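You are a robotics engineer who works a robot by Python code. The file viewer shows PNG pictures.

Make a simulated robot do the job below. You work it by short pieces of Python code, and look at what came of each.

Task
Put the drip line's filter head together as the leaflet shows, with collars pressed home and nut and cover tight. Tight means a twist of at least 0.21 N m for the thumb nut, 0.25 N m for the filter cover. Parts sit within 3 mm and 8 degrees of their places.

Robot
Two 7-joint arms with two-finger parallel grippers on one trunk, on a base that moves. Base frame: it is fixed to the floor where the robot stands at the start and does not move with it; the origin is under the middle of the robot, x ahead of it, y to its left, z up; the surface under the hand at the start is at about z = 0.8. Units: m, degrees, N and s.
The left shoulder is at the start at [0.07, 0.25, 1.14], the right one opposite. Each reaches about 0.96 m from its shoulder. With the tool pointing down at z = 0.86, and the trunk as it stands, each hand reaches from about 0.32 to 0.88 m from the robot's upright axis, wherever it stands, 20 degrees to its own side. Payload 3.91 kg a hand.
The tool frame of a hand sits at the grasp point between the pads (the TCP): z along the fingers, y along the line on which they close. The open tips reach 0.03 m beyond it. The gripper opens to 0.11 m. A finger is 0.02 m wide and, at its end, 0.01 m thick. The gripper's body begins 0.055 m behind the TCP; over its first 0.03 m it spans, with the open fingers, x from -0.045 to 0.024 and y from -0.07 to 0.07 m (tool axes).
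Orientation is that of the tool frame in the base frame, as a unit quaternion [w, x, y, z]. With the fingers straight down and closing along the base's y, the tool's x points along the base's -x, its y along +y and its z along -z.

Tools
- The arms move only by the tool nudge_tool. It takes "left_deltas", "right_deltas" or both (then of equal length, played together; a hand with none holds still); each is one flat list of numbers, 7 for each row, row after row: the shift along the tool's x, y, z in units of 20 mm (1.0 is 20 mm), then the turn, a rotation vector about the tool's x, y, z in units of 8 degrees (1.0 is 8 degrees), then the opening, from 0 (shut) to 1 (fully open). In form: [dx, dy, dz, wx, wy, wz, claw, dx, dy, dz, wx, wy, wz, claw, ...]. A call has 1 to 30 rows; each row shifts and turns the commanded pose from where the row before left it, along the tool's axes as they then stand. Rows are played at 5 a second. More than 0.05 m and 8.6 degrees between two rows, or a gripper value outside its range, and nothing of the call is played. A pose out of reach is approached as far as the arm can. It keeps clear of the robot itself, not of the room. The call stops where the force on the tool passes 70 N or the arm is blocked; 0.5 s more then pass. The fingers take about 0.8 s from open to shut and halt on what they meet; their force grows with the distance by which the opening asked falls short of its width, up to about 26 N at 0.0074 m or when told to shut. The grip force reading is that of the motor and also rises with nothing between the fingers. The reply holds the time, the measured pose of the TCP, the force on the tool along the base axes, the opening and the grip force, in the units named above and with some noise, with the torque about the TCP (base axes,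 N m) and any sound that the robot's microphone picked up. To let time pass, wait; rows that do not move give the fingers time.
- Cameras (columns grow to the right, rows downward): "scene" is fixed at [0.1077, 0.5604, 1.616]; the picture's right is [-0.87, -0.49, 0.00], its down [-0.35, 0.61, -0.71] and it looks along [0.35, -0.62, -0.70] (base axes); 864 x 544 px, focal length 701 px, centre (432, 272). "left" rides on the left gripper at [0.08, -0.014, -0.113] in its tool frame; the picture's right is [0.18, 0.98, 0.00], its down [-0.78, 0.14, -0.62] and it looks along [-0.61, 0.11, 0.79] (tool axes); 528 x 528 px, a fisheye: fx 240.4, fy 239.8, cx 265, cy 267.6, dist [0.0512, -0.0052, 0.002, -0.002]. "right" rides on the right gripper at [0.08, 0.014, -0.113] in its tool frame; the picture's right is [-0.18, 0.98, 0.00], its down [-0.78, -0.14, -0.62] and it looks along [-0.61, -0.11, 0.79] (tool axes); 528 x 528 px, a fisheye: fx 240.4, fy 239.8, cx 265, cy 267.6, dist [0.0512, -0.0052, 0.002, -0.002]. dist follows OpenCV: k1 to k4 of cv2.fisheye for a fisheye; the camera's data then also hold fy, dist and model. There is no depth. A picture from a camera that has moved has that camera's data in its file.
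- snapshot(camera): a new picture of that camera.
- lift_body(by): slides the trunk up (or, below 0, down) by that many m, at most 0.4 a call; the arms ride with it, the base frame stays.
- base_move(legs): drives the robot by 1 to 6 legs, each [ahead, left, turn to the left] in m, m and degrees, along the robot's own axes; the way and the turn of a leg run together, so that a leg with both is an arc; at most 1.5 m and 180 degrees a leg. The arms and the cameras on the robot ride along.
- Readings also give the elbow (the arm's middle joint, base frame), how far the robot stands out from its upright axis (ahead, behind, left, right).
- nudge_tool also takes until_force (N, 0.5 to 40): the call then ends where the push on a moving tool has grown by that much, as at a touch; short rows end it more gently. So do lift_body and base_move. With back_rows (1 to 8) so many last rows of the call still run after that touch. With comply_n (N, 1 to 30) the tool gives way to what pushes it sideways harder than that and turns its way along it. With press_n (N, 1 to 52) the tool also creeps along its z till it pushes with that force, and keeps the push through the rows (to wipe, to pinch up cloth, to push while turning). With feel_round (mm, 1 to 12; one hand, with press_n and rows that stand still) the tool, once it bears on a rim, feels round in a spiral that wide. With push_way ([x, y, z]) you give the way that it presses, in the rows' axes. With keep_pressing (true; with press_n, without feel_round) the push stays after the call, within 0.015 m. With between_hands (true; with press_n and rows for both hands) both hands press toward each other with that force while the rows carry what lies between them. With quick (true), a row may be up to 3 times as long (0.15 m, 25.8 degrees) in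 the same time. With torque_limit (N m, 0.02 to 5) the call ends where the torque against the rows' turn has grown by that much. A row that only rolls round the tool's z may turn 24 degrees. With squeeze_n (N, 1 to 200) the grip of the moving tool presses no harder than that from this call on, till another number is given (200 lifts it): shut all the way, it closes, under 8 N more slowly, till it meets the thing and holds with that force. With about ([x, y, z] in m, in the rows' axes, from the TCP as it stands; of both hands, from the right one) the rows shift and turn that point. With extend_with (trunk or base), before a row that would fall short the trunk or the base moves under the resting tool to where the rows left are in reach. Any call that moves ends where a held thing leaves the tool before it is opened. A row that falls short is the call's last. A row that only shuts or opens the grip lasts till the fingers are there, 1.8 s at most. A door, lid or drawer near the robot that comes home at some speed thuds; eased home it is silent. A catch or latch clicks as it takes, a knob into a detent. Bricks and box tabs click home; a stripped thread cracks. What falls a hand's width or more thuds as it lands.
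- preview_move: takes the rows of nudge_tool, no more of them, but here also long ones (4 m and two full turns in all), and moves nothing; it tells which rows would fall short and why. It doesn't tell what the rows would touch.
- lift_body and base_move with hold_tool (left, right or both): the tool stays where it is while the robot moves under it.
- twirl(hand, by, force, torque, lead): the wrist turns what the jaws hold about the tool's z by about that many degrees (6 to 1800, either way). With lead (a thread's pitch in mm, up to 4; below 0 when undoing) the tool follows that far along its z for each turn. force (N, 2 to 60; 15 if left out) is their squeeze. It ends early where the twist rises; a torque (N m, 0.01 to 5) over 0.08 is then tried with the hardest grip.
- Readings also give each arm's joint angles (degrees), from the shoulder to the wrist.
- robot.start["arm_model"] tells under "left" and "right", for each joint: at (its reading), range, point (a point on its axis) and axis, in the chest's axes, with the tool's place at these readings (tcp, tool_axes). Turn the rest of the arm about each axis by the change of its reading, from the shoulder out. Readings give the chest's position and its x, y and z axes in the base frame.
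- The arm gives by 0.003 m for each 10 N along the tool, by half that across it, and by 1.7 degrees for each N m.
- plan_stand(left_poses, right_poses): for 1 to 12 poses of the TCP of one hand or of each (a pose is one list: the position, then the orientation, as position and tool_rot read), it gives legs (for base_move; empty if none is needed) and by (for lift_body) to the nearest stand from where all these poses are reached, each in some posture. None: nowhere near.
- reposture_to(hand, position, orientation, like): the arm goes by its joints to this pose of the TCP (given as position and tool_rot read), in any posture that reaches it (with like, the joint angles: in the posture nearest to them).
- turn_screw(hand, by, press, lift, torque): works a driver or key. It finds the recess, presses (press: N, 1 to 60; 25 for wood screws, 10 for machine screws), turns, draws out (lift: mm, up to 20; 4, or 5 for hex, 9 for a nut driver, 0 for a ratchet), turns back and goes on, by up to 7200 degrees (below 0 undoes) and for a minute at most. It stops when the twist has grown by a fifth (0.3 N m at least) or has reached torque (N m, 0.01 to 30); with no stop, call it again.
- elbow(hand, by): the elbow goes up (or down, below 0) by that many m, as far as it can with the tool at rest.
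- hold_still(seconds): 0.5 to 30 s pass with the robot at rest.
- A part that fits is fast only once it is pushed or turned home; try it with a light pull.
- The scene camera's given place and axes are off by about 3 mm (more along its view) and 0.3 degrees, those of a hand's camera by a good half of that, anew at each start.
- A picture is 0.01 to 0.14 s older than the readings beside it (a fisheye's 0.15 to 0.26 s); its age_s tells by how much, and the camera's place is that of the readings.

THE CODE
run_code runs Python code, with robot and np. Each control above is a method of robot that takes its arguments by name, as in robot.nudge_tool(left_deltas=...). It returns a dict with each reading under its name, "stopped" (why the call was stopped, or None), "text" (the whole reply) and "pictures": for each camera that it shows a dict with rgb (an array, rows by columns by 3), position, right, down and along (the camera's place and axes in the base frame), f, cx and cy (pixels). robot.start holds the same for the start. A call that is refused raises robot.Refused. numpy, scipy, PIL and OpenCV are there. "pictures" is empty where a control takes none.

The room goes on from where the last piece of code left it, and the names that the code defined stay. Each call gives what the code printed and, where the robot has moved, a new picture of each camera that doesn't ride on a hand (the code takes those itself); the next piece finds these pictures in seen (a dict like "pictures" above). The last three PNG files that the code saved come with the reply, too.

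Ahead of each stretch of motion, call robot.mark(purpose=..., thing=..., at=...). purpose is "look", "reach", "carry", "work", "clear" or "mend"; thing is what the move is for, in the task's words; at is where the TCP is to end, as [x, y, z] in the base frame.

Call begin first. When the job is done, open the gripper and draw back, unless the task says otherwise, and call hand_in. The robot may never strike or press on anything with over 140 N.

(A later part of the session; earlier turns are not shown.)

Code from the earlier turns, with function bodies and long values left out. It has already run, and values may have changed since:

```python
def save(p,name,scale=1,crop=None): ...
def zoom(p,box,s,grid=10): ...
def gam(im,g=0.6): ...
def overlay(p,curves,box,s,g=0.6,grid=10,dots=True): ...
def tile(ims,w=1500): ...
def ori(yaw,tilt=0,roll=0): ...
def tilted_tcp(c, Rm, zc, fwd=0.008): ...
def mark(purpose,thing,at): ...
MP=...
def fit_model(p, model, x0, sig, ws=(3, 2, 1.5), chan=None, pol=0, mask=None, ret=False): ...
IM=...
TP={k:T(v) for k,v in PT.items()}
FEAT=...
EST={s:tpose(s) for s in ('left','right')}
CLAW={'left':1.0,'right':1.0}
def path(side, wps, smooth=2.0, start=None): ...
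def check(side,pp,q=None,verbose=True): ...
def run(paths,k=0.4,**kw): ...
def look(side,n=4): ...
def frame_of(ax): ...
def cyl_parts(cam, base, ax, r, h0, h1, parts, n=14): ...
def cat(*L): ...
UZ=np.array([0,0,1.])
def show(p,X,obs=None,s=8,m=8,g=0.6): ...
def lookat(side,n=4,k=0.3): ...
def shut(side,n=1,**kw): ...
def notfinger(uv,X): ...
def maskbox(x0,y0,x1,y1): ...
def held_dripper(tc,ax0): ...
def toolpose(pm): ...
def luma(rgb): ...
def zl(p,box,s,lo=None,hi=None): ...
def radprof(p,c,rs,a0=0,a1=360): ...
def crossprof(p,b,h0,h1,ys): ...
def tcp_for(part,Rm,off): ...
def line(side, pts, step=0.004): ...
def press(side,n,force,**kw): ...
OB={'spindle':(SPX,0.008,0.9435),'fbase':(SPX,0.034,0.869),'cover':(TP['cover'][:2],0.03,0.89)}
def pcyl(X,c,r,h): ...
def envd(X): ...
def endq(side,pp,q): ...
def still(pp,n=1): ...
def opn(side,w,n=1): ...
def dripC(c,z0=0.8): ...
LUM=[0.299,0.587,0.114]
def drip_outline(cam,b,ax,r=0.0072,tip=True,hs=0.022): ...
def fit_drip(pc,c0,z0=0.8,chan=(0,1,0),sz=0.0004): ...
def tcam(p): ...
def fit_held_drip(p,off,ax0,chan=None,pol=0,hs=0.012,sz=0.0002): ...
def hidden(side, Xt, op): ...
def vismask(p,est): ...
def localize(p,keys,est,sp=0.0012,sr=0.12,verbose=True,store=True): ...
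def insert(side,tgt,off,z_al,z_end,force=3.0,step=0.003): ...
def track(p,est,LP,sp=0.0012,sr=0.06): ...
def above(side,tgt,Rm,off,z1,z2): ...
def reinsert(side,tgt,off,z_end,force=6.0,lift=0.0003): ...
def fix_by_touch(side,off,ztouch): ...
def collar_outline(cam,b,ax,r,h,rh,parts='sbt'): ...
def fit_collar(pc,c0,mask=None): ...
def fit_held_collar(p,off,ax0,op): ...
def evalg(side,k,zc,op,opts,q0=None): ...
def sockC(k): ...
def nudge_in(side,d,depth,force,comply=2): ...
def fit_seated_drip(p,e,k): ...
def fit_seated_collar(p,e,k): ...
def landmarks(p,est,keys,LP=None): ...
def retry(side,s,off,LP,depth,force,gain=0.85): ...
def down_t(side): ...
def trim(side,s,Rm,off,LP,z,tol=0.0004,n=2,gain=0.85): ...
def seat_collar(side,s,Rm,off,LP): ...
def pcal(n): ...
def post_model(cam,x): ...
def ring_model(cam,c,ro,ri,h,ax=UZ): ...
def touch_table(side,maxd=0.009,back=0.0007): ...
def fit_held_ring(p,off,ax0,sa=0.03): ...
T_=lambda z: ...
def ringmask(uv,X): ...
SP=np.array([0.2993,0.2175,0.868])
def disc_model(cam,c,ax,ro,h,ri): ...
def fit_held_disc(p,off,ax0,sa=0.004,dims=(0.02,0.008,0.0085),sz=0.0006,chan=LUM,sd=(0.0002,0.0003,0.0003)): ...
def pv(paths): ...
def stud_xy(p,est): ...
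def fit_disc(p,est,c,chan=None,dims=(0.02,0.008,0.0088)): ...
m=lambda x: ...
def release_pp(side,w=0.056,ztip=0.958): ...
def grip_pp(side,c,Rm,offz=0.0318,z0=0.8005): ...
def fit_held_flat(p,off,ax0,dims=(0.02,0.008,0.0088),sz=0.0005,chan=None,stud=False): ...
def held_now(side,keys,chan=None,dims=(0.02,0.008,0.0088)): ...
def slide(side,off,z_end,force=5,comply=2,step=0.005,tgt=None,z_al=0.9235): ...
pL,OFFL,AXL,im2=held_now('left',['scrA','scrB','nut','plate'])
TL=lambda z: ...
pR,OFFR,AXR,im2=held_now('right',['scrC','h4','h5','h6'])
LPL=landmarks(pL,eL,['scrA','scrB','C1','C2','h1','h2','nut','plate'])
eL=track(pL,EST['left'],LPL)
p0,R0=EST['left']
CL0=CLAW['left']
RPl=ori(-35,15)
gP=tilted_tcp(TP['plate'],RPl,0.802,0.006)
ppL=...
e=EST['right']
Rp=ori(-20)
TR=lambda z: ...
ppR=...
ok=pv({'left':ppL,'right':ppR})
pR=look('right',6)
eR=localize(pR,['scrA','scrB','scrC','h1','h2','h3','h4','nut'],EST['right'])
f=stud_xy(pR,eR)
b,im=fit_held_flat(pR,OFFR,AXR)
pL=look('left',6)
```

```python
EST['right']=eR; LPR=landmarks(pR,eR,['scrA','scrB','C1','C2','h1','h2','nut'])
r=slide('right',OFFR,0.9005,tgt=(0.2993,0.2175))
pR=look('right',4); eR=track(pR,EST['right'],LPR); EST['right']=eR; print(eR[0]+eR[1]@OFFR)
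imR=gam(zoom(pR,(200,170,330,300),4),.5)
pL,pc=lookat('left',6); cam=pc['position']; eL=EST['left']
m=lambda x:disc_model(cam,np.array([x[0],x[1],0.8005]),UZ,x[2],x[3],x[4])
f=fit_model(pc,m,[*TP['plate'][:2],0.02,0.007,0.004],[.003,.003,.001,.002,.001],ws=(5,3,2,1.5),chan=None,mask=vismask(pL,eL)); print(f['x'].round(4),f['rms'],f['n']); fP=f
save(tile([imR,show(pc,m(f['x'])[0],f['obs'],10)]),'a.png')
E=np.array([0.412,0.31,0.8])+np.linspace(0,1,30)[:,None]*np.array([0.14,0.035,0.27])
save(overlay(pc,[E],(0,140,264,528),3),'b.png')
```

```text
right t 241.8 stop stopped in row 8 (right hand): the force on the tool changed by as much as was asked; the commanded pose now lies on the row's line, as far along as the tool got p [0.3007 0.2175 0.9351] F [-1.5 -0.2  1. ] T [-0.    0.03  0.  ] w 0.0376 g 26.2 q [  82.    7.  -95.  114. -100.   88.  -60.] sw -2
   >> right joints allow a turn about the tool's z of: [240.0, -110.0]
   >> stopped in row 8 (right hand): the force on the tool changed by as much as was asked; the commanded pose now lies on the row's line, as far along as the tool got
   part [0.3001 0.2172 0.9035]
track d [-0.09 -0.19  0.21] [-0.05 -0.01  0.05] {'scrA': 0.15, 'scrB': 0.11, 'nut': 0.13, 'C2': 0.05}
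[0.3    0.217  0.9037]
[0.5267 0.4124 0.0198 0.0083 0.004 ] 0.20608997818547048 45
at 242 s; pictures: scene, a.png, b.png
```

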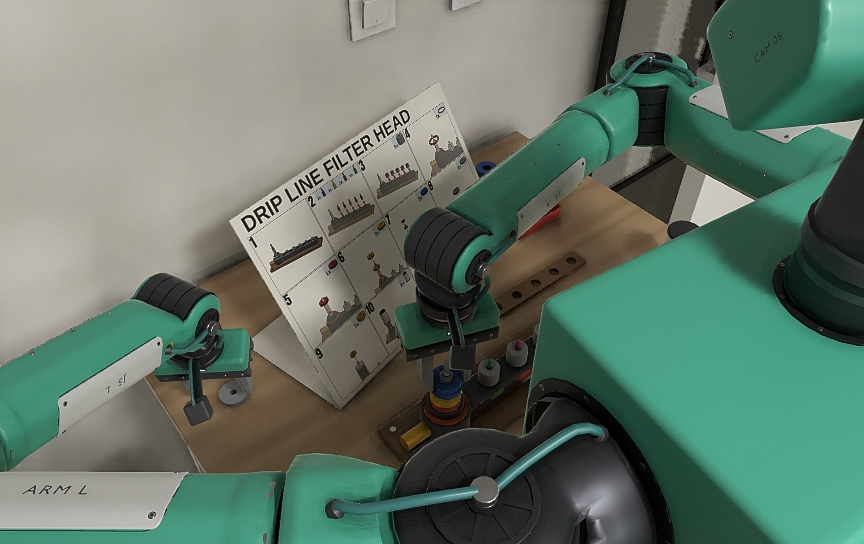

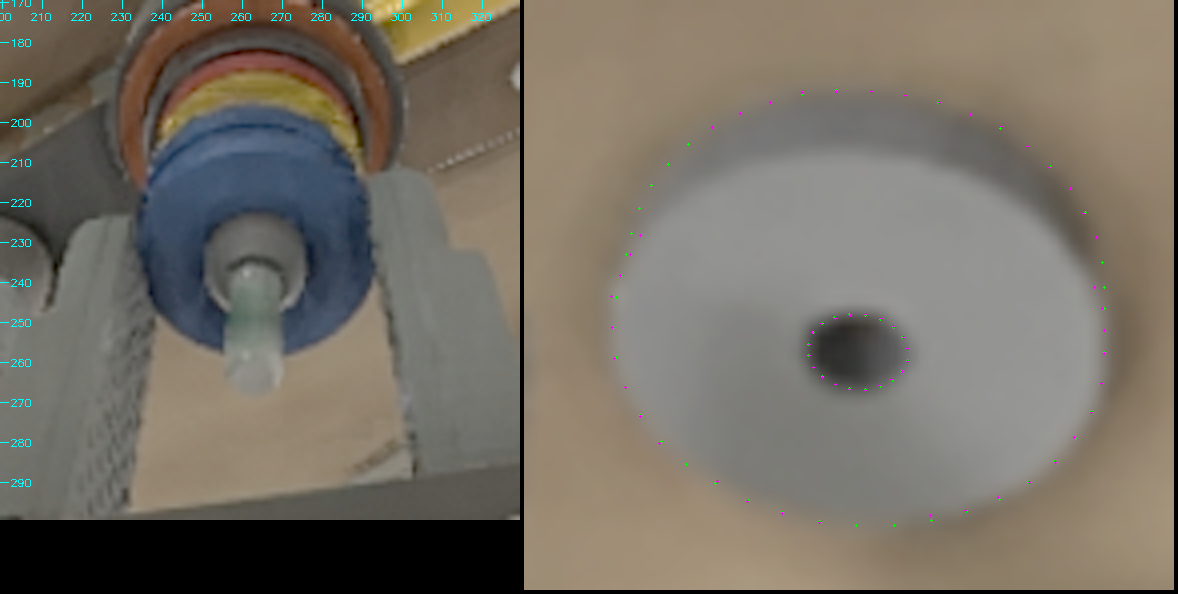

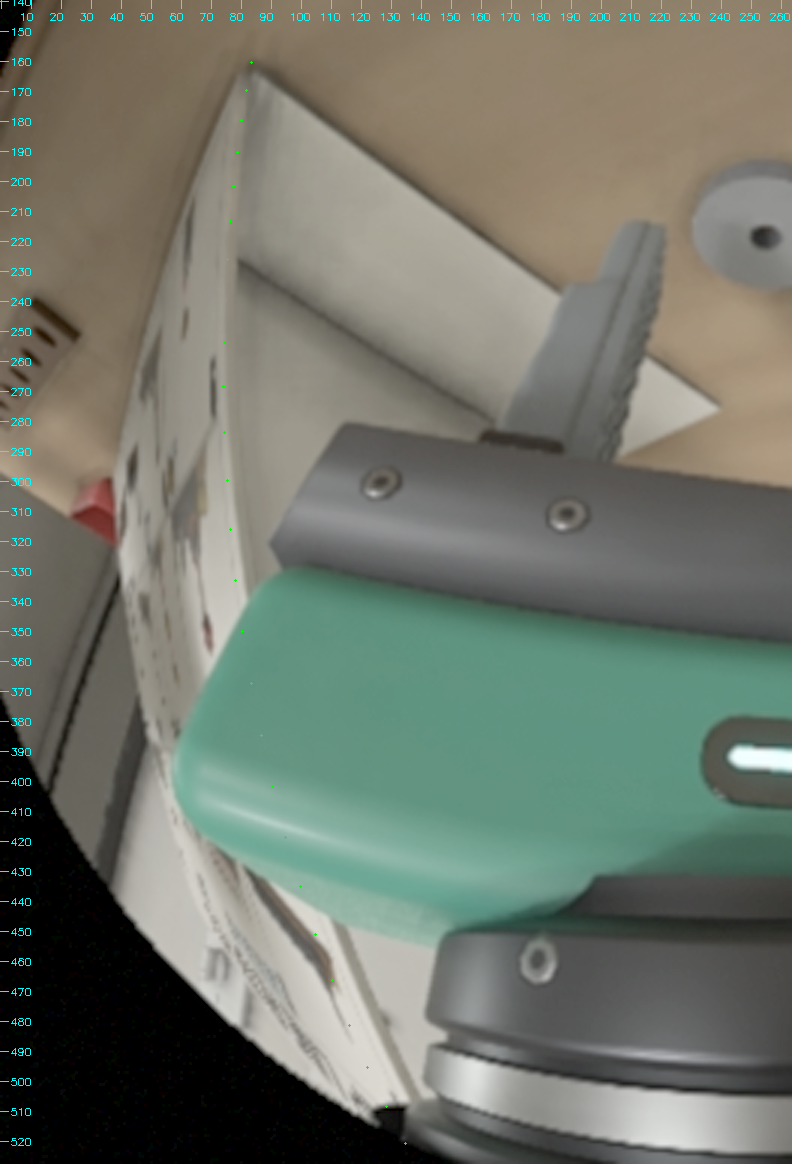

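```python
evalg('right','bR2',0.802,0.056,[(-10,15),(-10,10),(-20,10),(-20,15),(-30,10),(0,10),(-10,5),(-20,20)])
RPl=ori(-40,15); gP=tilted_tcp(fP['x'][:2],RPl,0.8022,0.005)+0.003*RPl[:,1]*np.sign(RPl[1,1])
ppL=still(path('left',[(gP+[-0.001,0.002,0.012],RPl,None,0.012),(gP,RPl,None,0.007)],1.0),1); cL=check('left',ppL); ppL+=[(gP,RPl,0.0)]*4
p0,R0=EST['right']; CL0=CLAW['right']; CLAW['right']=0.056/0.11
RG=ori(-10,15); g=tilted_tcp(TP['bR2'],RG,0.802,0.005)
ppR=still(path('right',[(p0+[0,0,0.015],None,None,0.014),((p0[0],p0[1],0.995),None,None,0.032),((0.315,0.12,0.995),None,None,0.04),((0.42,-0.145,0.95),ori(-15,10),None,0.044),((0.59,-0.21,0.915),RG,None,0.044),(g+[-0.006,0,0.035],RG,None,0.03)],2.0),1); cR=check('right',ppR)
ok=pv({'left':ppL,'right':ppR}); CLAW['right']=CL0
```

```text
bR2 -10 15 arm wall 0.065 hand wall 0.031 err 0.000 [  77.   25.  -94.   45.  -98.   61. -155.] margin 17
  bR2 -10 10 arm wall 0.047 hand wall 0.023 err 0.000 [  77.   21.  -93.   36.  -95.   66. -161.] margin 11
  bR2 -20 10 arm wall 0.045 hand wall 0.012 err 0.000 [  77.   20.  -93.   36.  -96.   67. -150.] margin 22
  bR2 -20 15 arm wall 0.063 hand wall 0.020 err 0.000 [  77.   24.  -95.   45. -100.   62. -143.] margin 28
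  bR2 -30 10 arm wall 0.042 hand wall 0.004 err 0.000 [  77.   19.  -94.   35.  -97.   67. -139.] margin 32
  bR2 0 10 arm wall 0.047 hand wall 0.034 err 0.000 [  77.   21.  -96.   36.  -90.   64. -172.] margin 0
  bR2 -10 5 arm wall 0.028 hand wall 0.015 err 0.000 [  77.   15.  -92.   24.  -91.   71. -169.] margin 3
  bR2 -20 20 arm leaf 0.066 hand wall 0.028 err 0.000 [  77.   27.  -97.   51. -105.   58. -137.] margin 35
left 7 rows; ikerr 0.0001 {'arm-leaf': (0.061, 6), 'hand-leaf': (0.025, 2)} q [  88.   57. -116.  105. -105.   50. -158.] sw 17
right 23 rows; ikerr 0.0000 {'arm-door': (0.043, 16), 'arm-wall': (0.068, 21), 'hand-leaf': (0.057, 15), 'hand-wall': (0.034, 22), 'hand-mani': (0.063, 0), 'hand-spindle': (0.018, 3), 'hand-fbase': (0.042, 0), 'hand-spindle2': (0.023, 0), 'hand-fbase2': (0.055, 0)} q [  78.   27.  -92.   50. -100.   64. -153.] sw 2
every row is in reach
at 242 s; pictures: scene
```

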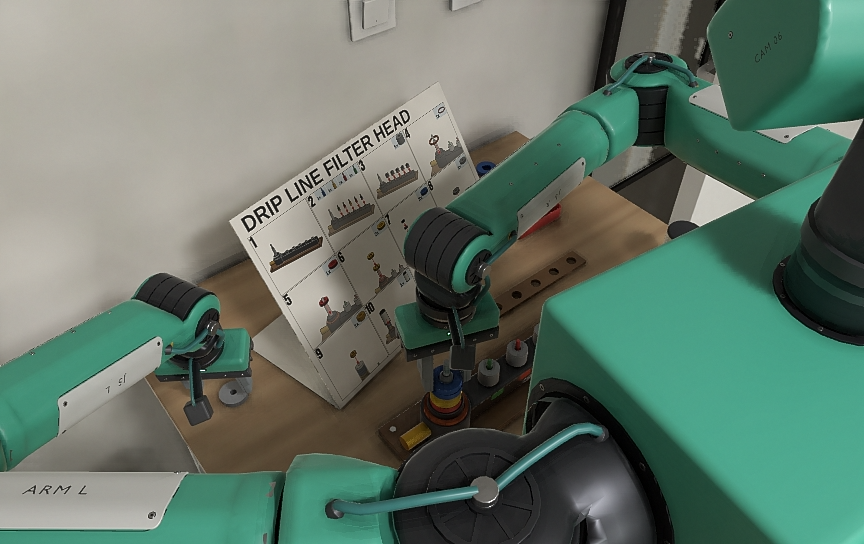

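```python
assert ok
mark('clear','blue disc',EST['right'][0]+[0,0,0.06]); opn('right',0.056)
mark('reach','blue disc',g)
r=run({'left':ppL,'right':ppR})
FEAT.pop('plate',None)
pR,pc=lookat('right',6); cB,im=fit_disc(pR,EST['right'],TP['bR2'],dims=(0.02,0.0088,0.0088))
pL=look('left',6); e=EST['left']; AXL=e[1].T@UZ; o0=e[1].T@(np.array([*fP['x'][:2],0.8005])-e[0]); o0[1]=0; print(o0)
OFFL,im2=fit_held_flat(pL,o0,AXL,dims=(0.02,0.008,0.004))
save(tile([im,im2]),'a.png'); save(gam(pR['rgb'],.6),'b.png',2)
```

```text
right t 242.3 stop None p [0.3008 0.2185 0.9337] F [-0.8  0.4  0.9] T [ 0.    0.   -0.02] w 0.0559 g 0.1 q [  82.    7.  -95.  114. -100.   88.  -60.] sw -2
   >> right joints allow a turn about the tool's z of: [240.0, -110.0]
left t 247.8 stop None p [0.5256 0.4169 0.8328] F [-0.8  0.3  0.3] T [ 0.04 -0.01 -0.04] w 0.0387 g 26.2 q [  86.   58. -115.  105. -106.   49. -158.] sw 17
   >> left joints allow a turn about the tool's z of: [10.0, -340.0]
   >> right joints allow a turn about the tool's z of: [330.0, -20.0]
   err mm [-0.6  0.2 -1. ] deg [-0.15  0.17 -0.11]
right t 247.8 stop None p [ 0.6874 -0.2149  0.8678] F [-0.6 -0.1 -0.4] T [-0.05 -0.05  0.01] w 0.0559 g 0.0 q [  78.   28.  -92.   51. -101.   64. -152.] sw 2
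   >> left joints allow a turn about the tool's z of: [10.0, -340.0]
   >> right joints allow a turn about the tool's z of: [330.0, -20.0]
   err mm [ 1.3  1.1 -0.8] deg [ 0.02 -0.03 -0.07]
disc [ 0.6953 -0.2157  0.0198  0.0089] 0.34 68
[0.0053 0.     0.0326]
held [0.0071 0.     0.0324] [0.0198 0.0042] 0.1 26
at 248 s; pictures: scene, a.png, b.png
```

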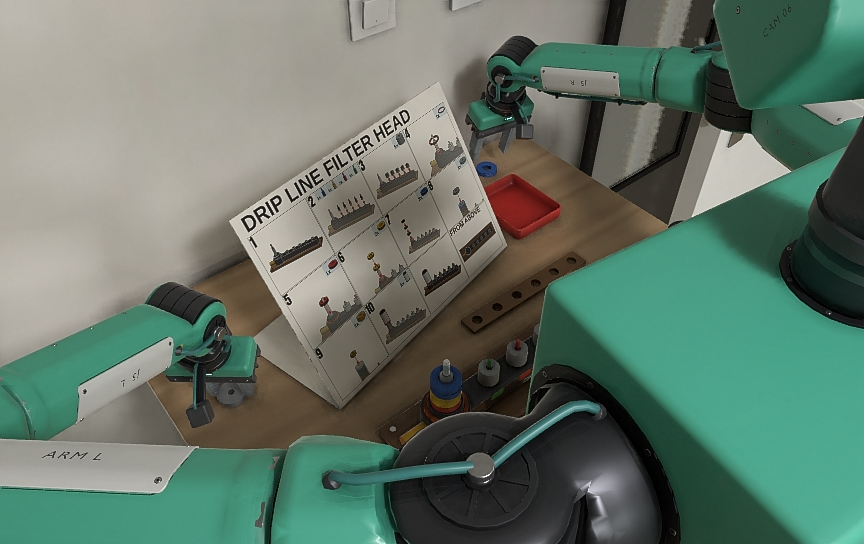

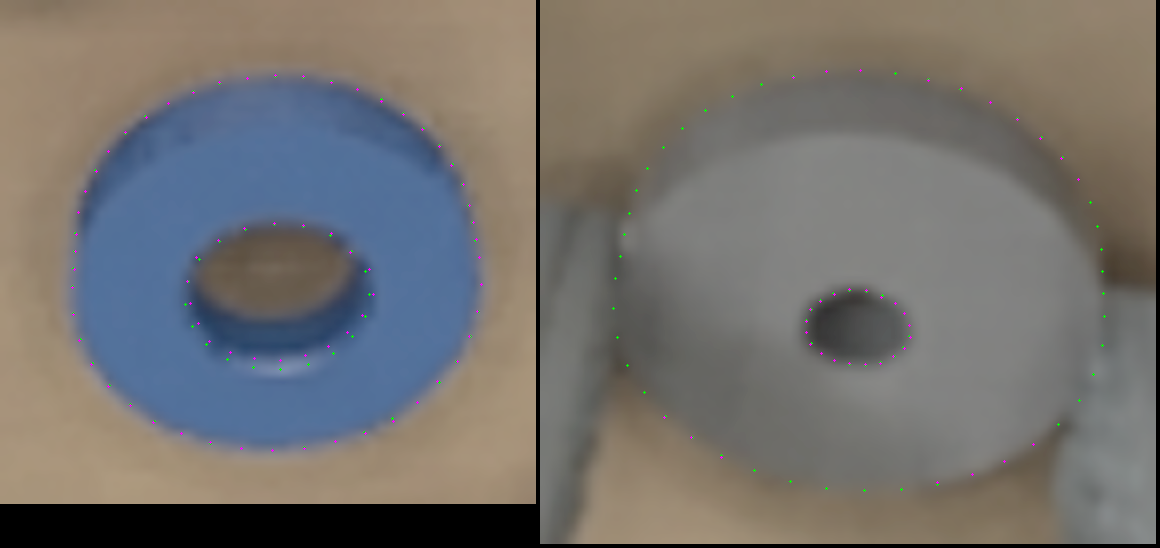

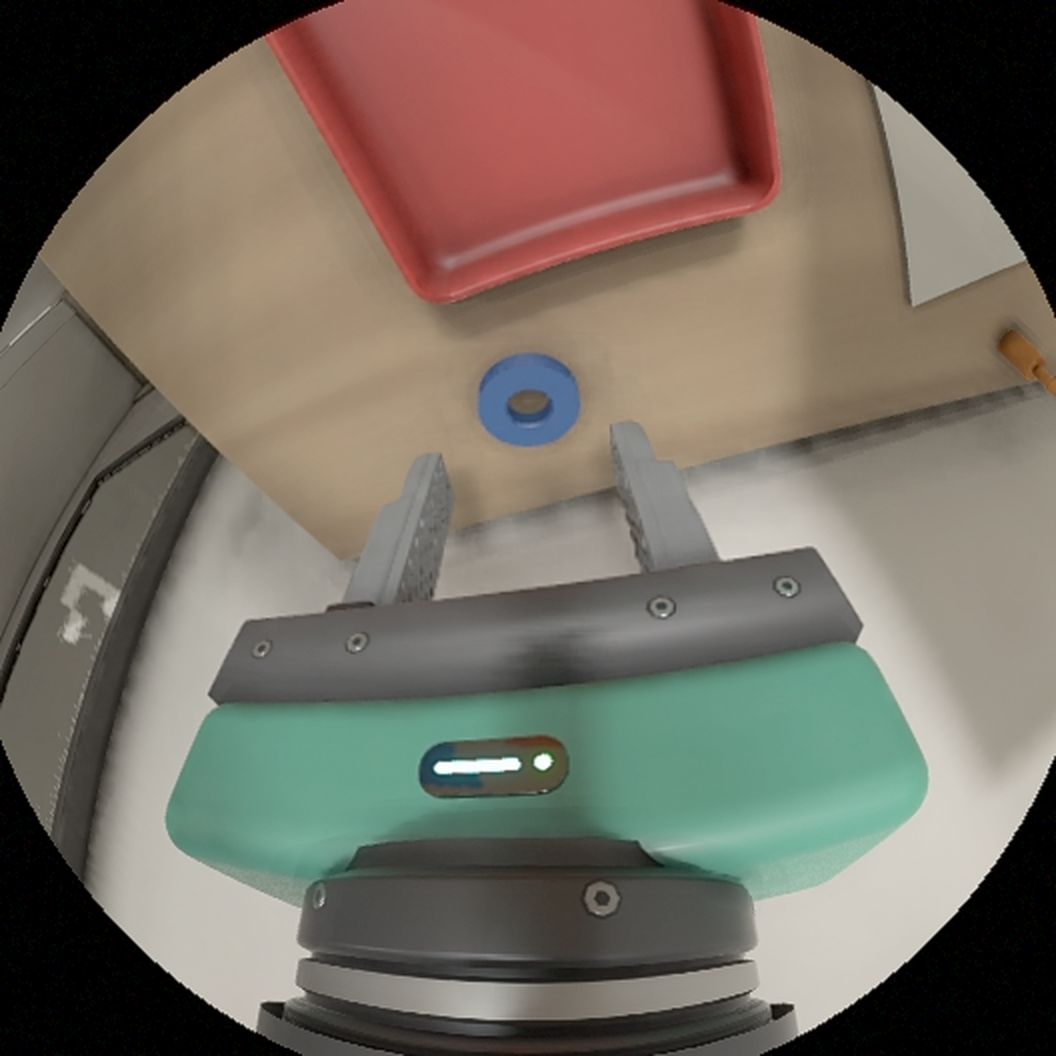

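```python
g=tilted_tcp(cB,RG,0.8022,0.007)
ppR=still(path('right',[(g+[-0.001,0,0.013],RG,None,0.014),(g,RG,None,0.008)],1.0),1); cR=check('right',ppR); ppR+=[(g,RG,0.0)]*4
r=run({'right':ppR}); FEAT.pop('bR2',None)
pR=look('right',6); e=EST['right']; AXR=e[1].T@UZ; o0=e[1].T@(np.array([*cB,0.8005])-e[0]); o0[1]=0; print(o0)
OFFR,im=fit_held_flat(pR,o0,AXR,dims=(0.02,0.0086,0.0088)); save(im,'a.png')
Rp=ori(0,15); TR=lambda z:tcp_for([*SP[:2],z],Rp,OFFR)
ppR=still(path('right',[(e[0]+[-0.002,0,0.03],None,None,0.016),((0.67,-0.215,0.895),None,None,0.03),((0.58,-0.208,0.925),None,None,0.04),((0.42,-0.14,0.955),None,None,0.044),((0.34,0.04,0.99),Rp,None,0.044),((0.30,0.17,1.0),Rp,None,0.042),(TR(0.968),Rp,None,0.028),(TR(0.955),Rp,None,0.008),(TR(0.931),Rp,None,0.011)],2.0),2)
cR=check('right',[(a,b,0.04/0.11) for a,b,_ in ppR]); print([np.round(a+b@OFFR,3).tolist() for a,b,_ in ppR]); ok=pv({'right':ppR})
```

```text
right 6 rows; ikerr 0.0002 {'arm-wall': (0.064, 4), 'hand-leaf': (0.073, 4), 'hand-wall': (0.03, 5)} q [  75.   24.  -92.   44. -100.   61. -155.] sw 2
right t 250.2 stop None p [ 0.6898 -0.2148  0.8343] F [ 0.   0.8 -0.3] T [0.02 0.02 0.01] w 0.0385 g 26.3 q [  75.   25.  -92.   46. -101.   61. -154.] sw 2
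   >> right joints allow a turn about the tool's z of: [330.0, -10.0]
   err mm [-0.4  0.   0.5] deg [-0.02  0.2   0.04]
[0.0035 0.     0.0337]
held [ 0.0026 -0.0002  0.0339] [0.0201 0.0089] 0.4 51
right 27 rows; ikerr 0.0002 {'arm-door': (0.043, 5), 'arm-wall': (0.064, 0), 'hand-leaf': (0.058, 5), 'hand-wall': (0.03, 0), 'hand-spindle': (0.017, 26), 'hand-fbase': (0.065, 26), 'hand-spindle2': (0.018, 26), 'hand-fbase2': (0.079, 26)} q [  83.    5.  -96.  121. -114.   93.  -71.] sw -2
[[0.696, -0.216, 0.805], [0.695, -0.216, 0.816], [0.69, -0.216, 0.835], [0.673, -0.216, 0.856], [0.642, -0.214, 0.873], [0.605, -0.21, 0.885], [0.566, -0.2, 0.895], [0.527, -0.184, 0.903], [0.487, -0.167, 0.91], [0.449, -0.149, 0.917], [0.42, -0.122, 0.925], [0.401, -0.084, 0.933], [0.384, -0.045, 0.94], [0.366, -0.005, 0.948], [0.35, 0.034, 0.955], [0.336, 0.074, 0.959], [0.324, 0.114, 0.962], [0.312, 0.152, 0.965], [0.304, 0.185, 0.967], [0.301, 0.208, 0.966], [0.299, 0.217, 0.961], [0.299, 0.218, 0.952], [0.299, 0.218, 0.942], [0.299, 0.218, 0.934], [0.299, 0.218, 0.931], [0.299, 0.218, 0.931], [0.299, 0.218, 0.931]]
every row is in reach
at 250 s; pictures: scene, a.png
```

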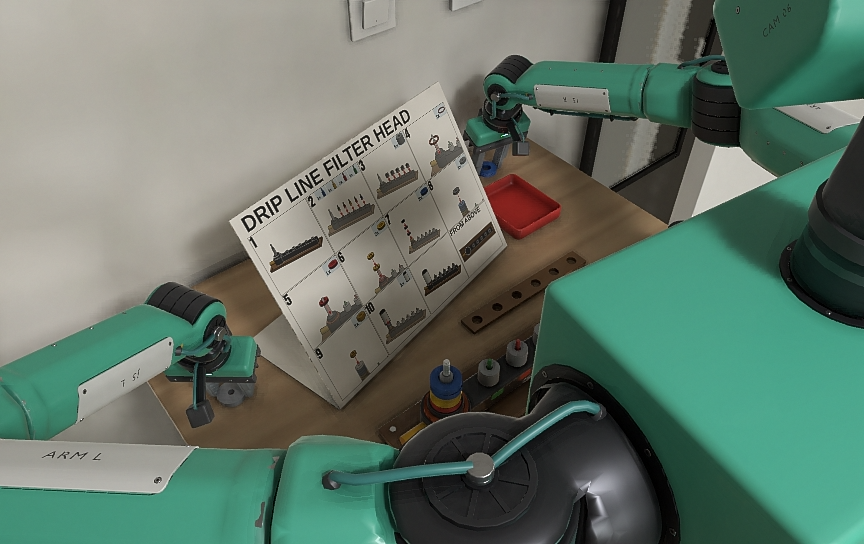

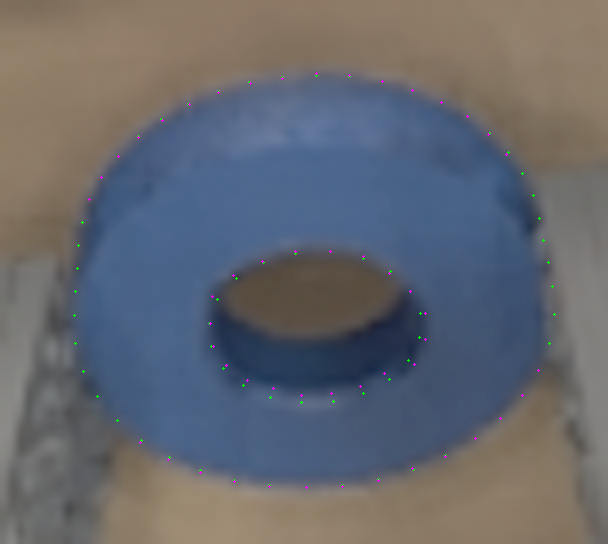

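```python
assert ok
mark('carry','blue disc',TR(0.913))
r=run({'right':ppR})
pR=look('right',6)
eR=localize(pR,['scrA','scrB','scrC','h1','h2','h3','h4','nut'],EST['right'])
print(eR[0]+eR[1]@OFFR-SP); f=stud_xy(pR,eR); print(f['x'],f['rms']); fS=f
b,ax,im=fit_held_disc(pR,OFFR,AXR,sa=0.02,dims=(0.02,0.0086,0.0088),chan=None,sd=(0.0001,0.00002,0.0003)); save(im,'a.png')
```

```text
right t 256.3 stop None p [0.2925 0.217  0.9632] F [-0.5 -0.1  0.4] T [ 0.   -0.01  0.  ] w 0.0385 g 26.5 q [  83.    5.  -96.  122. -114.   93.  -70.] sw -1
   >> right joints allow a turn about the tool's z of: [250.0, -110.0]
   err mm [-0.6 -0.7 -1.2] deg [-0.07 -0.1  -0.23]
loc d [-0.9   0.01 -0.52] [-0.02 -0.04 -0.13] {'scrA': 0.08, 'scrB': 0.06, 'scrC': 0.15, 'h1': 0.19, 'h2': 0.26, 'h3': 0.15, 'h4': 0.12, 'nut': 0.19}
[-0.0011 -0.0003  0.062 ]
[0.2999 0.2173 0.0031] 0.07599830692653312
held [ 0.0029 -0.0002  0.0337] tilt [ 0.38 -0.76] [0.02   0.0086 0.0086] 0.37 43
at 256 s; pictures: scene, a.png
```

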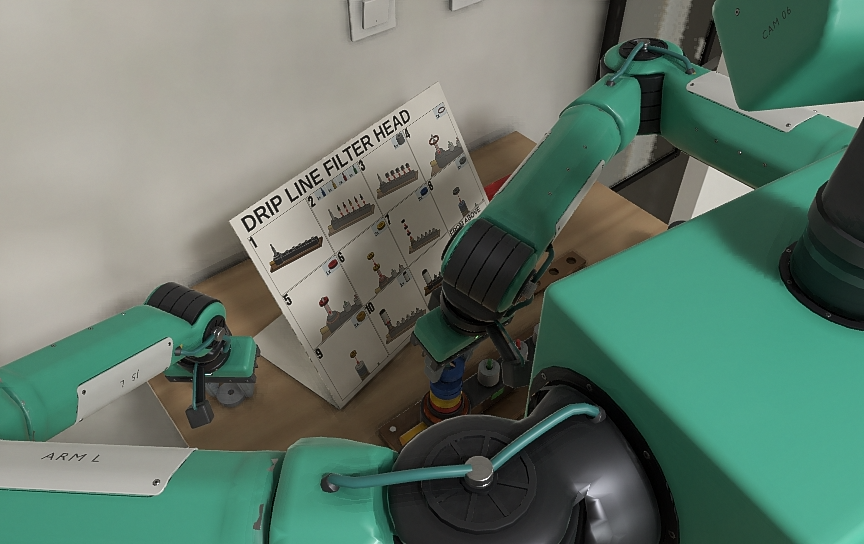

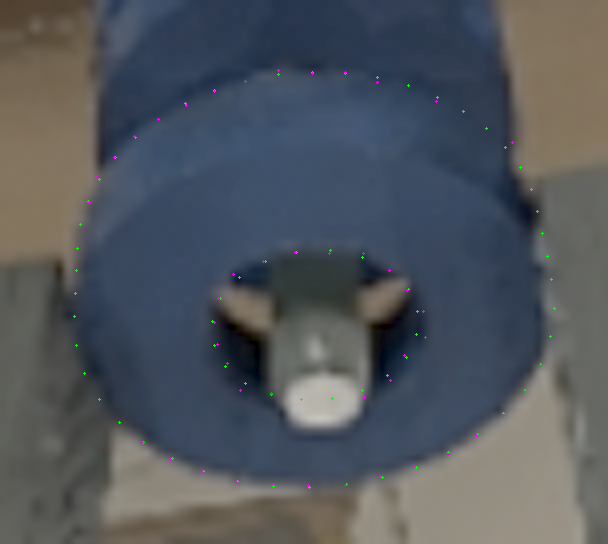

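```python
EST['right']=eR; OFFR=(OFFR+b)/2; LPR=landmarks(pR,eR,['scrA','scrB','C1','C2','h1','h2','h3','nut'])
r=slide('right',OFFR,0.9095,tgt=(0.2994,0.2175),force=4)
pR=look('right',4); eR=track(pR,EST['right'],LPR); EST['right']=eR; print(eR[0]+eR[1]@OFFR)
save(gam(zoom(pR,(200,150,330,300),6),.5),'a.png')
evalg('right','cover',0.85,0.08,[(-30,0),(-60,0),(-90,0),(0,0),(20,0)])
```

```text
right t 258.1 stop stopped in row 6 (right hand): the force on the tool changed by as much as was asked; the commanded pose now lies on the row's line, as far along as the tool got p [0.2936 0.2191 0.945 ] F [-0.3  0.4 -0.3] T [0.04 0.01 0.01] w 0.0385 g 25.8 q [  82.    5.  -98.  121. -116.   92.  -70.] sw -1
   >> right joints allow a turn about the tool's z of: [260.0, -110.0]
   >> stopped in row 6 (right hand): the force on the tool changed by as much as was asked; the commanded pose now lies on the row's line, as far along as the tool got
   part [0.2997 0.2189 0.9116]
track d [ 0.46 -2.1   0.1 ] [0.07 0.03 0.01] {'scrA': 0.11, 'scrB': 0.13, 'h1': 0.07, 'h2': 0.06, 'h3': 0.04, 'nut': 0.05, 'C1': 0.15, 'C2': 0.03}
[0.3001 0.2168 0.9117]
  cover -30 0 arm door 0.112 hand cover 0.009 err 0.000 [  79.   77. -102.  121. -105.   72. -112.] margin 22
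  cover -60 0 arm door 0.112 hand cover 0.010 err 0.000 [  75.   78.  -98.  121. -105.   72.  -82.] margin 22
  cover -90 0 arm door 0.112 hand cover 0.010 err 0.000 [  72.   78.  -94.  121. -105.   73.  -52.] margin 22
  cover 0 0 arm door 0.113 hand cover 0.009 err 0.000 [  82.   77. -106.  121. -104.   71. -141.] margin 22
  cover 20 0 arm door 0.114 hand cover 0.009 err 0.000 [  84.   77. -109.  121. -104.   70. -161.] margin 11
at 258 s; pictures: scene, a.png
```

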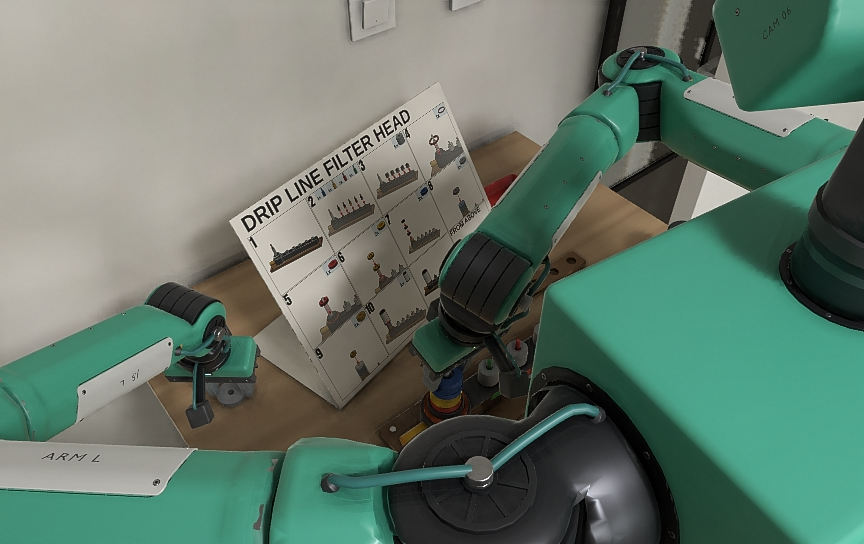

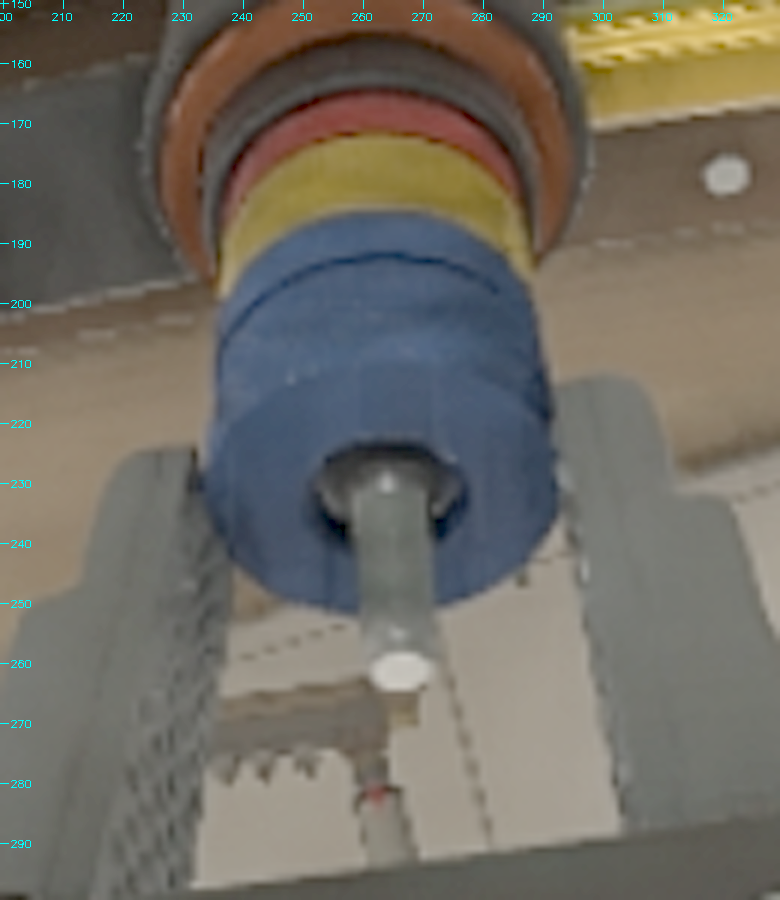

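```python
OB['stack']=(SP[:2].copy(),0.0205,0.921); OB['cover']=(np.array([0.2866,-0.2588]),0.03,0.90)
print(MP['left'][5].T)
e=EST['left']
for yw in (-40,-10,20,40):
    Rp=ori(yw,15); TL=lambda z:tcp_for([*SP[:2],z],Rp,OFFL)
    ppL=still(path('left',[(e[0]+[-0.004,0.004,0.022],None,None,0.012),((0.47,0.445,0.90),None,None,0.028),((0.41,0.43,0.945),None,None,0.035),((0.34,0.31,0.998),ori((yw*2-40)/3,15),None,0.035),(TL(0.966),Rp,None,0.028),(TL(0.952),Rp,None,0.008)],2.0),2)
    cL=check('left',[(a,b,0.04/0.11) for a,b,_ in ppL])
```

```text
[[ -66.  -23. -147.    2. -164. -115. -172.]
 [ 170.  147.  147.  144.  164.  115.  172.]]
left 21 rows; ikerr 0.0001 {'arm-leaf': (0.062, 0), 'hand-leaf': (0.025, 1), 'hand-spindle': (0.017, 18), 'hand-spindle2': (0.035, 20), 'hand-stack': (0.033, 20)} q [  96.   34. -106.  140. -111.   75. -103.] sw 9
left 21 rows; ikerr 0.0001 {'arm-leaf': (0.062, 0), 'hand-leaf': (0.025, 1), 'hand-spindle': (0.017, 18), 'hand-spindle2': (0.035, 20), 'hand-stack': (0.033, 20)} q [  95.   29. -104.  139. -110.   84.  -70.] sw 9
left 22 rows; ikerr 0.0001 {'arm-leaf': (0.062, 0), 'hand-leaf': (0.025, 1), 'hand-spindle': (0.017, 19), 'hand-spindle2': (0.035, 21), 'hand-stack': (0.033, 21)} q [  93.   25. -102.  136. -105.   92.  -40.] sw 7
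left 24 rows; ikerr 0.0001 {'arm-leaf': (0.062, 0), 'hand-leaf': (0.025, 1), 'hand-spindle': (0.017, 21), 'hand-spindle2': (0.035, 23), 'hand-stack': (0.033, 23)} q [  93.   24. -101.  133. -101.   95.  -22.] sw 6
at 258 s; pictures: none, as the robot has not moved
```

```python
yw=10; Rp=ori(yw,15); TL=lambda z:tcp_for([*SP[:2],z],Rp,OFFL)
ppL=still(path('left',[(e[0]+[-0.004,0.004,0.022],None,None,0.012),((0.47,0.445,0.90),None,None,0.028),((0.41,0.43,0.945),ori(-30,15),None,0.035),((0.34,0.31,0.998),ori(-3,15),None,0.035),(TL(0.966),Rp,None,0.028),(TL(0.952),Rp,None,0.008)],2.0),2)
cL=check('left',[(a,b,0.04/0.11) for a,b,_ in ppL]); print([np.round(a+b@OFFL,3).tolist() for a,b,_ in ppL][10:])
p0,R0=EST['right']; CL0=CLAW['right']; CLAW['right']=0.056/0.11
RC=ori(-30); hC=np.array([0.2866,-0.2588,0.955])
ppR=still(path('right',[(p0+[0,0,0.015],None,None,0.014),((p0[0],p0[1],0.998),None,None,0.03),((0.295,0.12,1.0),None,None,0.04),((0.288,-0.2,0.975),RC,0.078,0.04),(hC,RC,None,0.025)],2.0),1); cR=check('right',ppR)
ok=pv({'left':ppL,'right':ppR}); CLAW['right']=CL0
assert ok and min(cL,cR)>0.012
mark('clear','blue disc',EST['right'][0]+[0,0,0.055]); opn('right',0.056)
mark('carry','end plate',TL(0.921))
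r=run({'left':ppL,'right':ppR})
pL=look('left',8)
eL=localize(pL,['scrA','scrB','scrC','h1','h2','h3','h4','nut'],EST['left'])
print(eL[0]+eL[1]@OFFL-SP)
b,ax,im=fit_held_disc(pL,OFFL,AXL,sa=0.02,dims=(0.02,0.008,0.004),chan=None,sd=(0.0001,0.00002,0.0003)); save(im,'a.png'); save(gam(pL['rgb'],.6),'b.png',2)
```

```text
left 21 rows; ikerr 0.0001 {'arm-leaf': (0.062, 0), 'hand-leaf': (0.025, 1), 'hand-spindle': (0.017, 18), 'hand-spindle2': (0.035, 20), 'hand-stack': (0.033, 20)} q [  94.   26. -103.  137. -107.   90.  -50.] sw 8
[[0.363, 0.347, 0.948], [0.348, 0.321, 0.959], [0.335, 0.295, 0.965], [0.324, 0.271, 0.965], [0.312, 0.246, 0.966], [0.303, 0.226, 0.965], [0.299, 0.218, 0.96], [0.299, 0.218, 0.954], [0.299, 0.218, 0.952], [0.299, 0.218, 0.952], [0.299, 0.218, 0.952]]
right 19 rows; ikerr 0.0001 {'arm-door': (0.073, 7), 'hand-mani': (0.071, 0), 'hand-spindle': (0.02, 3), 'hand-fbase': (0.049, 0), 'hand-cover': (0.027, 17), 'hand-spindle2': (0.022, 0), 'hand-fbase2': (0.063, 0), 'hand-stack': (0.01, 0)} q [  82.   80.  -94.  125.  -98.   81. -113.] sw 4
every row is in reach
Traceback (most recent call last):
  File "code129", line 8, in <module>
    assert ok and min(cL,cR)>0.012
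           ^^^^^^^^^^^^^^^^^^^^^^^
AssertionError
at 258 s; pictures: scene
```

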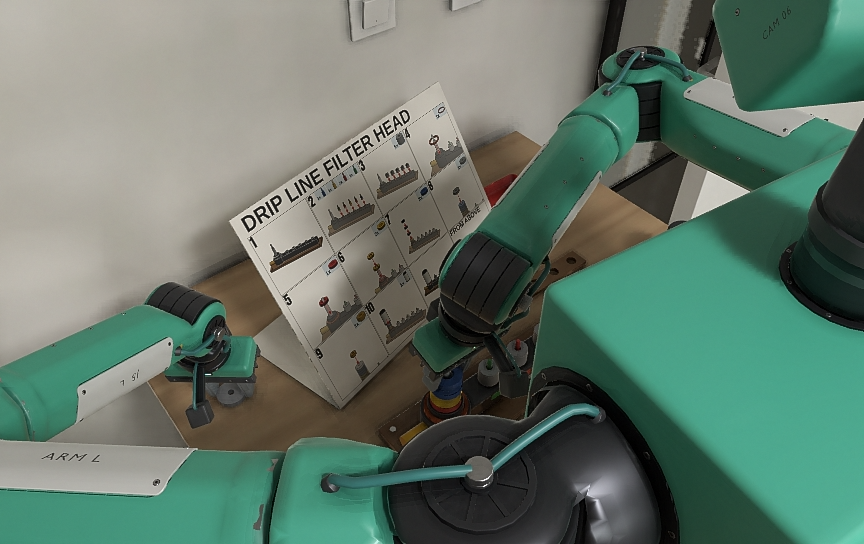

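```python
mark('clear','blue disc',EST['right'][0]+[0,0,0.055]); opn('right',0.056)
mark('carry','end plate',TL(0.921))
r=run({'left':ppL,'right':ppR})
pL=look('left',8)
eL=localize(pL,['scrA','scrB','scrC','h1','h2','h3','h4','nut'],EST['left'])
print(eL[0]+eL[1]@OFFL-SP)
b,ax,im=fit_held_disc(pL,OFFL,AXL,sa=0.02,dims=(0.02,0.008,0.004),chan=None,sd=(0.0001,0.00002,0.0003)); save(im,'a.png'); save(gam(pL['rgb'],.6),'b.png',2)
```

```text
right t 258.7 stop None p [0.2936 0.216  0.9445] F [0.6 0.6 0.6] T [ 0.01  0.04 -0.02] w 0.0563 g 0.2 q [  82.    5.  -98.  121. -116.   92.  -70.] sw -1
   >> right joints allow a turn about the tool's z of: [260.0, -110.0]
left t 263.8 stop None p [0.2979 0.2188 0.9854] F [-0.6 -1.  -0.2] T [ 0.02  0.01 -0.01] w 0.0377 g 26.4 q [  94.   27. -102.  138. -107.   90.  -50.] sw 7
   >> left joints allow a turn about the tool's z of: [130.0, -230.0]
   >> right joints allow a turn about the tool's z of: [280.0, -60.0]
   err mm [0.1 1.6 0.3] deg [-0.2   0.29 -0.3 ]
right t 263.8 stop None p [ 0.2853 -0.2572  0.9551] F [-0.4  0.   0.3] T [ 0.   -0.01  0.02] w 0.0779 g 0.1 q [  82.   80.  -92.  126.  -98.   82. -112.] sw 4
   >> left joints allow a turn about the tool's z of: [130.0, -230.0]
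   >> right joints allow a turn about the tool's z of: [280.0, -60.0]
   err mm [-1.3  1.6  0.1] deg [ 0.23 -0.02  0.24]
loc d [-0.56 -0.81  0.58] [-0.04  0.01 -0.12] {'scrA': 0.02, 'scrB': 0.03, 'h1': 0.05, 'h2': 0.09, 'h3': 0.16, 'h4': 0.08}
[-0.0006 -0.0002  0.0847]
held [ 0.0085 -0.      0.0349] tilt [-0.39 -0.19] [0.02   0.008  0.0041] 0.25 41
at 264 s; pictures: scene, a.png, b.png
```

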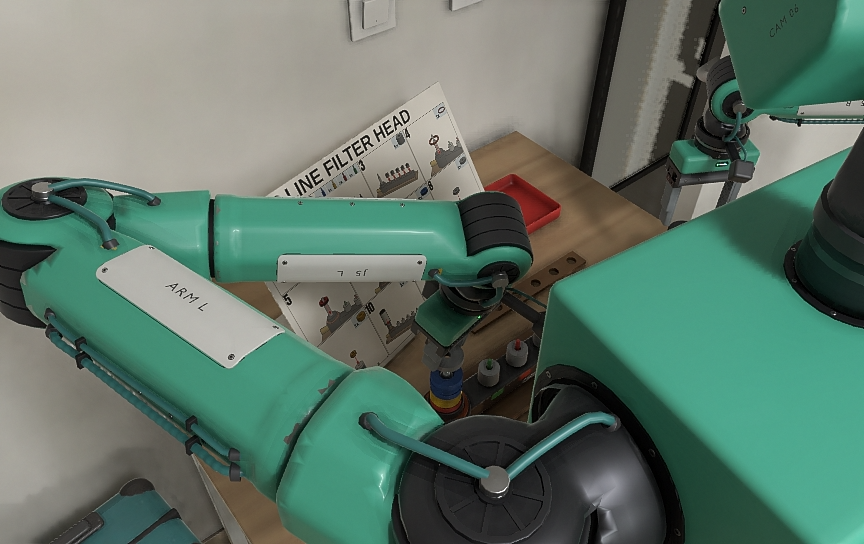

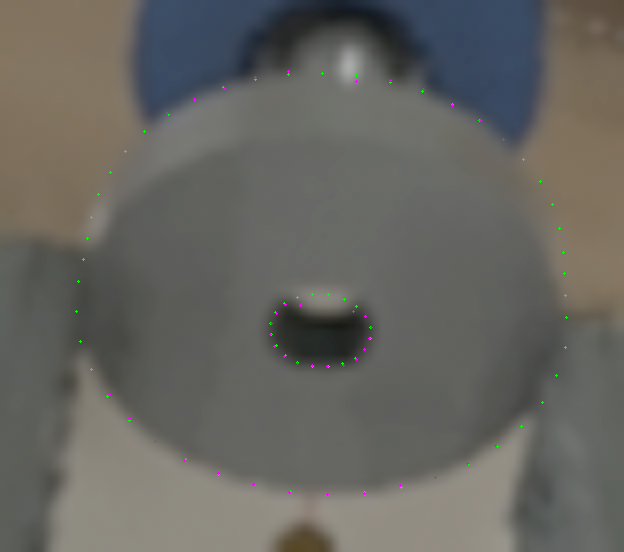

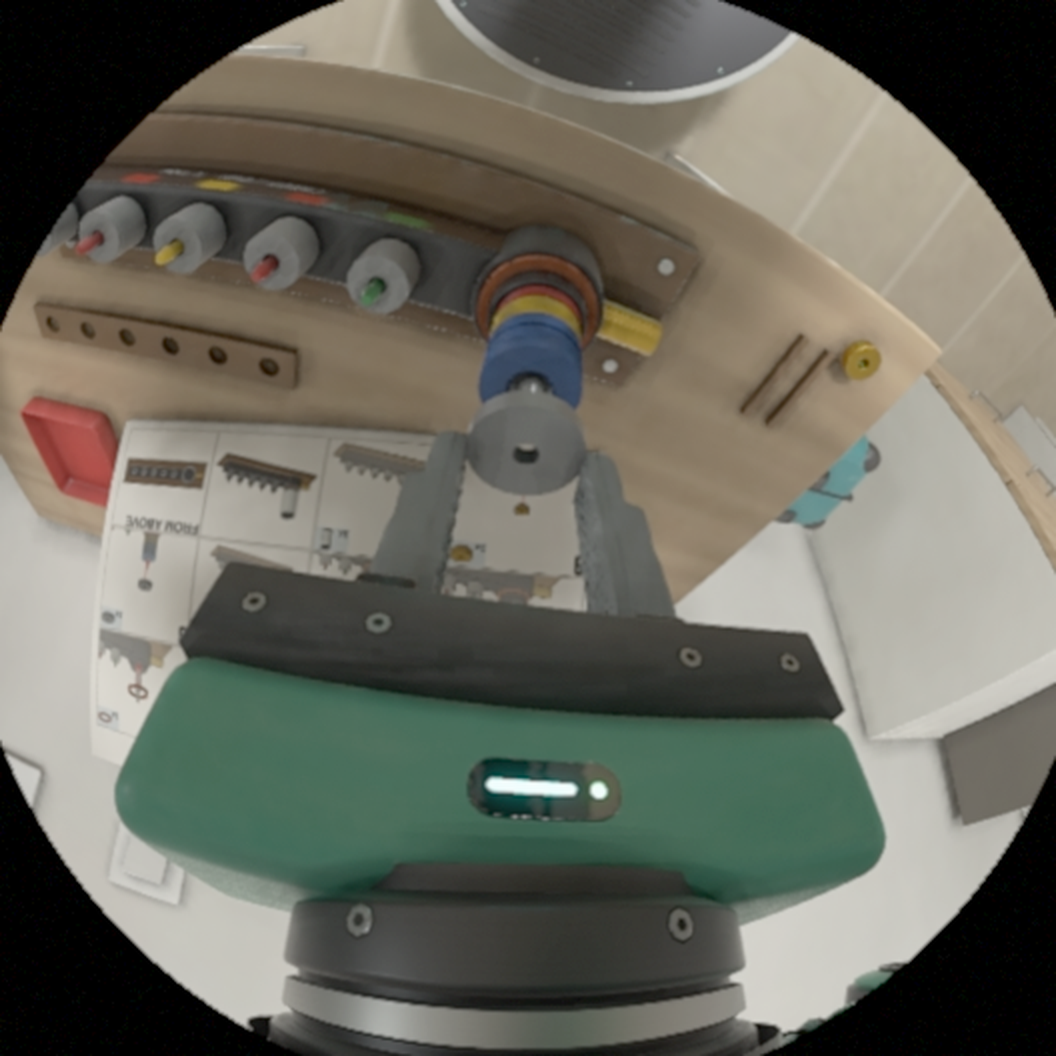

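```python
pPl0=[v for k,v in IM.items() if k[0]=='l'][-2]
print([k for k in IM if k[0]=='l'][-4:])
def plate_model(cam,c,ax,ro,h,ri):
    u,v=frame_of(ax); t=np.linspace(0,2*np.pi,20,endpoint=False)[:,None]; o=np.cos(t)*u+np.sin(t)*v; Tn=-np.sin(t)*u+np.cos(t)*v
    return cat(cyl_parts(cam,c,ax,ro,0,h,'btn',26),(c+ax*h+ri*o,Tn,-o))
def fit_plate(p,off,ax0,ro=0.0198,h=0.008,chan=None,sa=0.05,sro=0.00001,sh=0.00001,sz=0.003,ymax=0.0195):
    tc=tcam(p); cam=tc['position']; u,v=frame_of(ax0)
    def ax_(x): a=ax0+x[3]*u+x[4]*v; return a/np.linalg.norm(a)
    m=lambda x:plate_model(cam,off+x[0]*u+x[1]*v+x[2]*ax0,ax_(x),ro+x[6]*sro,h+x[7]*sh,x[5])
    mk=lambda uv,X:1.0*(np.abs(X[:,1])<ymax)
    f=fit_model(tc,m,np.r_[np.zeros(5),0.0041,0,0],[.003,.001,sz,sa,0.005,0.0003,1,1],ws=(3,2,1.5),chan=chan,mask=mk); x=f['x']
    b=off+x[0]*u+x[1]*v+x[2]*ax0; print('plate',b.round(5),'tilt',np.degrees(x[3:5]).round(2),'ri %.4f ro %.4f h %.4f'%(x[5],ro+x[6]*sro,h+x[7]*sh),round(f['rms'],2),f['n']); return b,ax_(x),show(tc,m(x)[0],f['obs'],9)
ims=[]
for ch in (None,LUM):
    b0,a0,im=fit_plate(pPl0,OFFL,AXL,chan=ch,sa=0.001,sro=0.0004,sh=0.0005,sz=0.0002); ims.append(im)
    b1,a1,im=fit_plate(pL,b,AXL,chan=ch); ims.append(im)
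save(tile(ims),'a.png')
ps=seen['scene']; save(gam(zoom(ps,(410,320,480,420),10),.6),'b.png')
```

```text
['l104', 'l106', 'l108', 'l112']
plate [ 0.007  -0.      0.0324] tilt [ 0.01 -0.06] ri 0.0042 ro 0.0198 h 0.0079 0.23 61
plate [0.0082 0.     0.0353] tilt [ 0.63 -0.08] ri 0.0041 ro 0.0198 h 0.0080 0.27 58
plate [ 0.007  -0.      0.0324] tilt [ 0.   -0.09] ri 0.0042 ro 0.0198 h 0.0080 0.29 62
plate [0.0082 0.     0.0355] tilt [ 0.73 -0.05] ri 0.0041 ro 0.0198 h 0.0080 0.24 57
at 264 s; pictures: a.png, b.png
```

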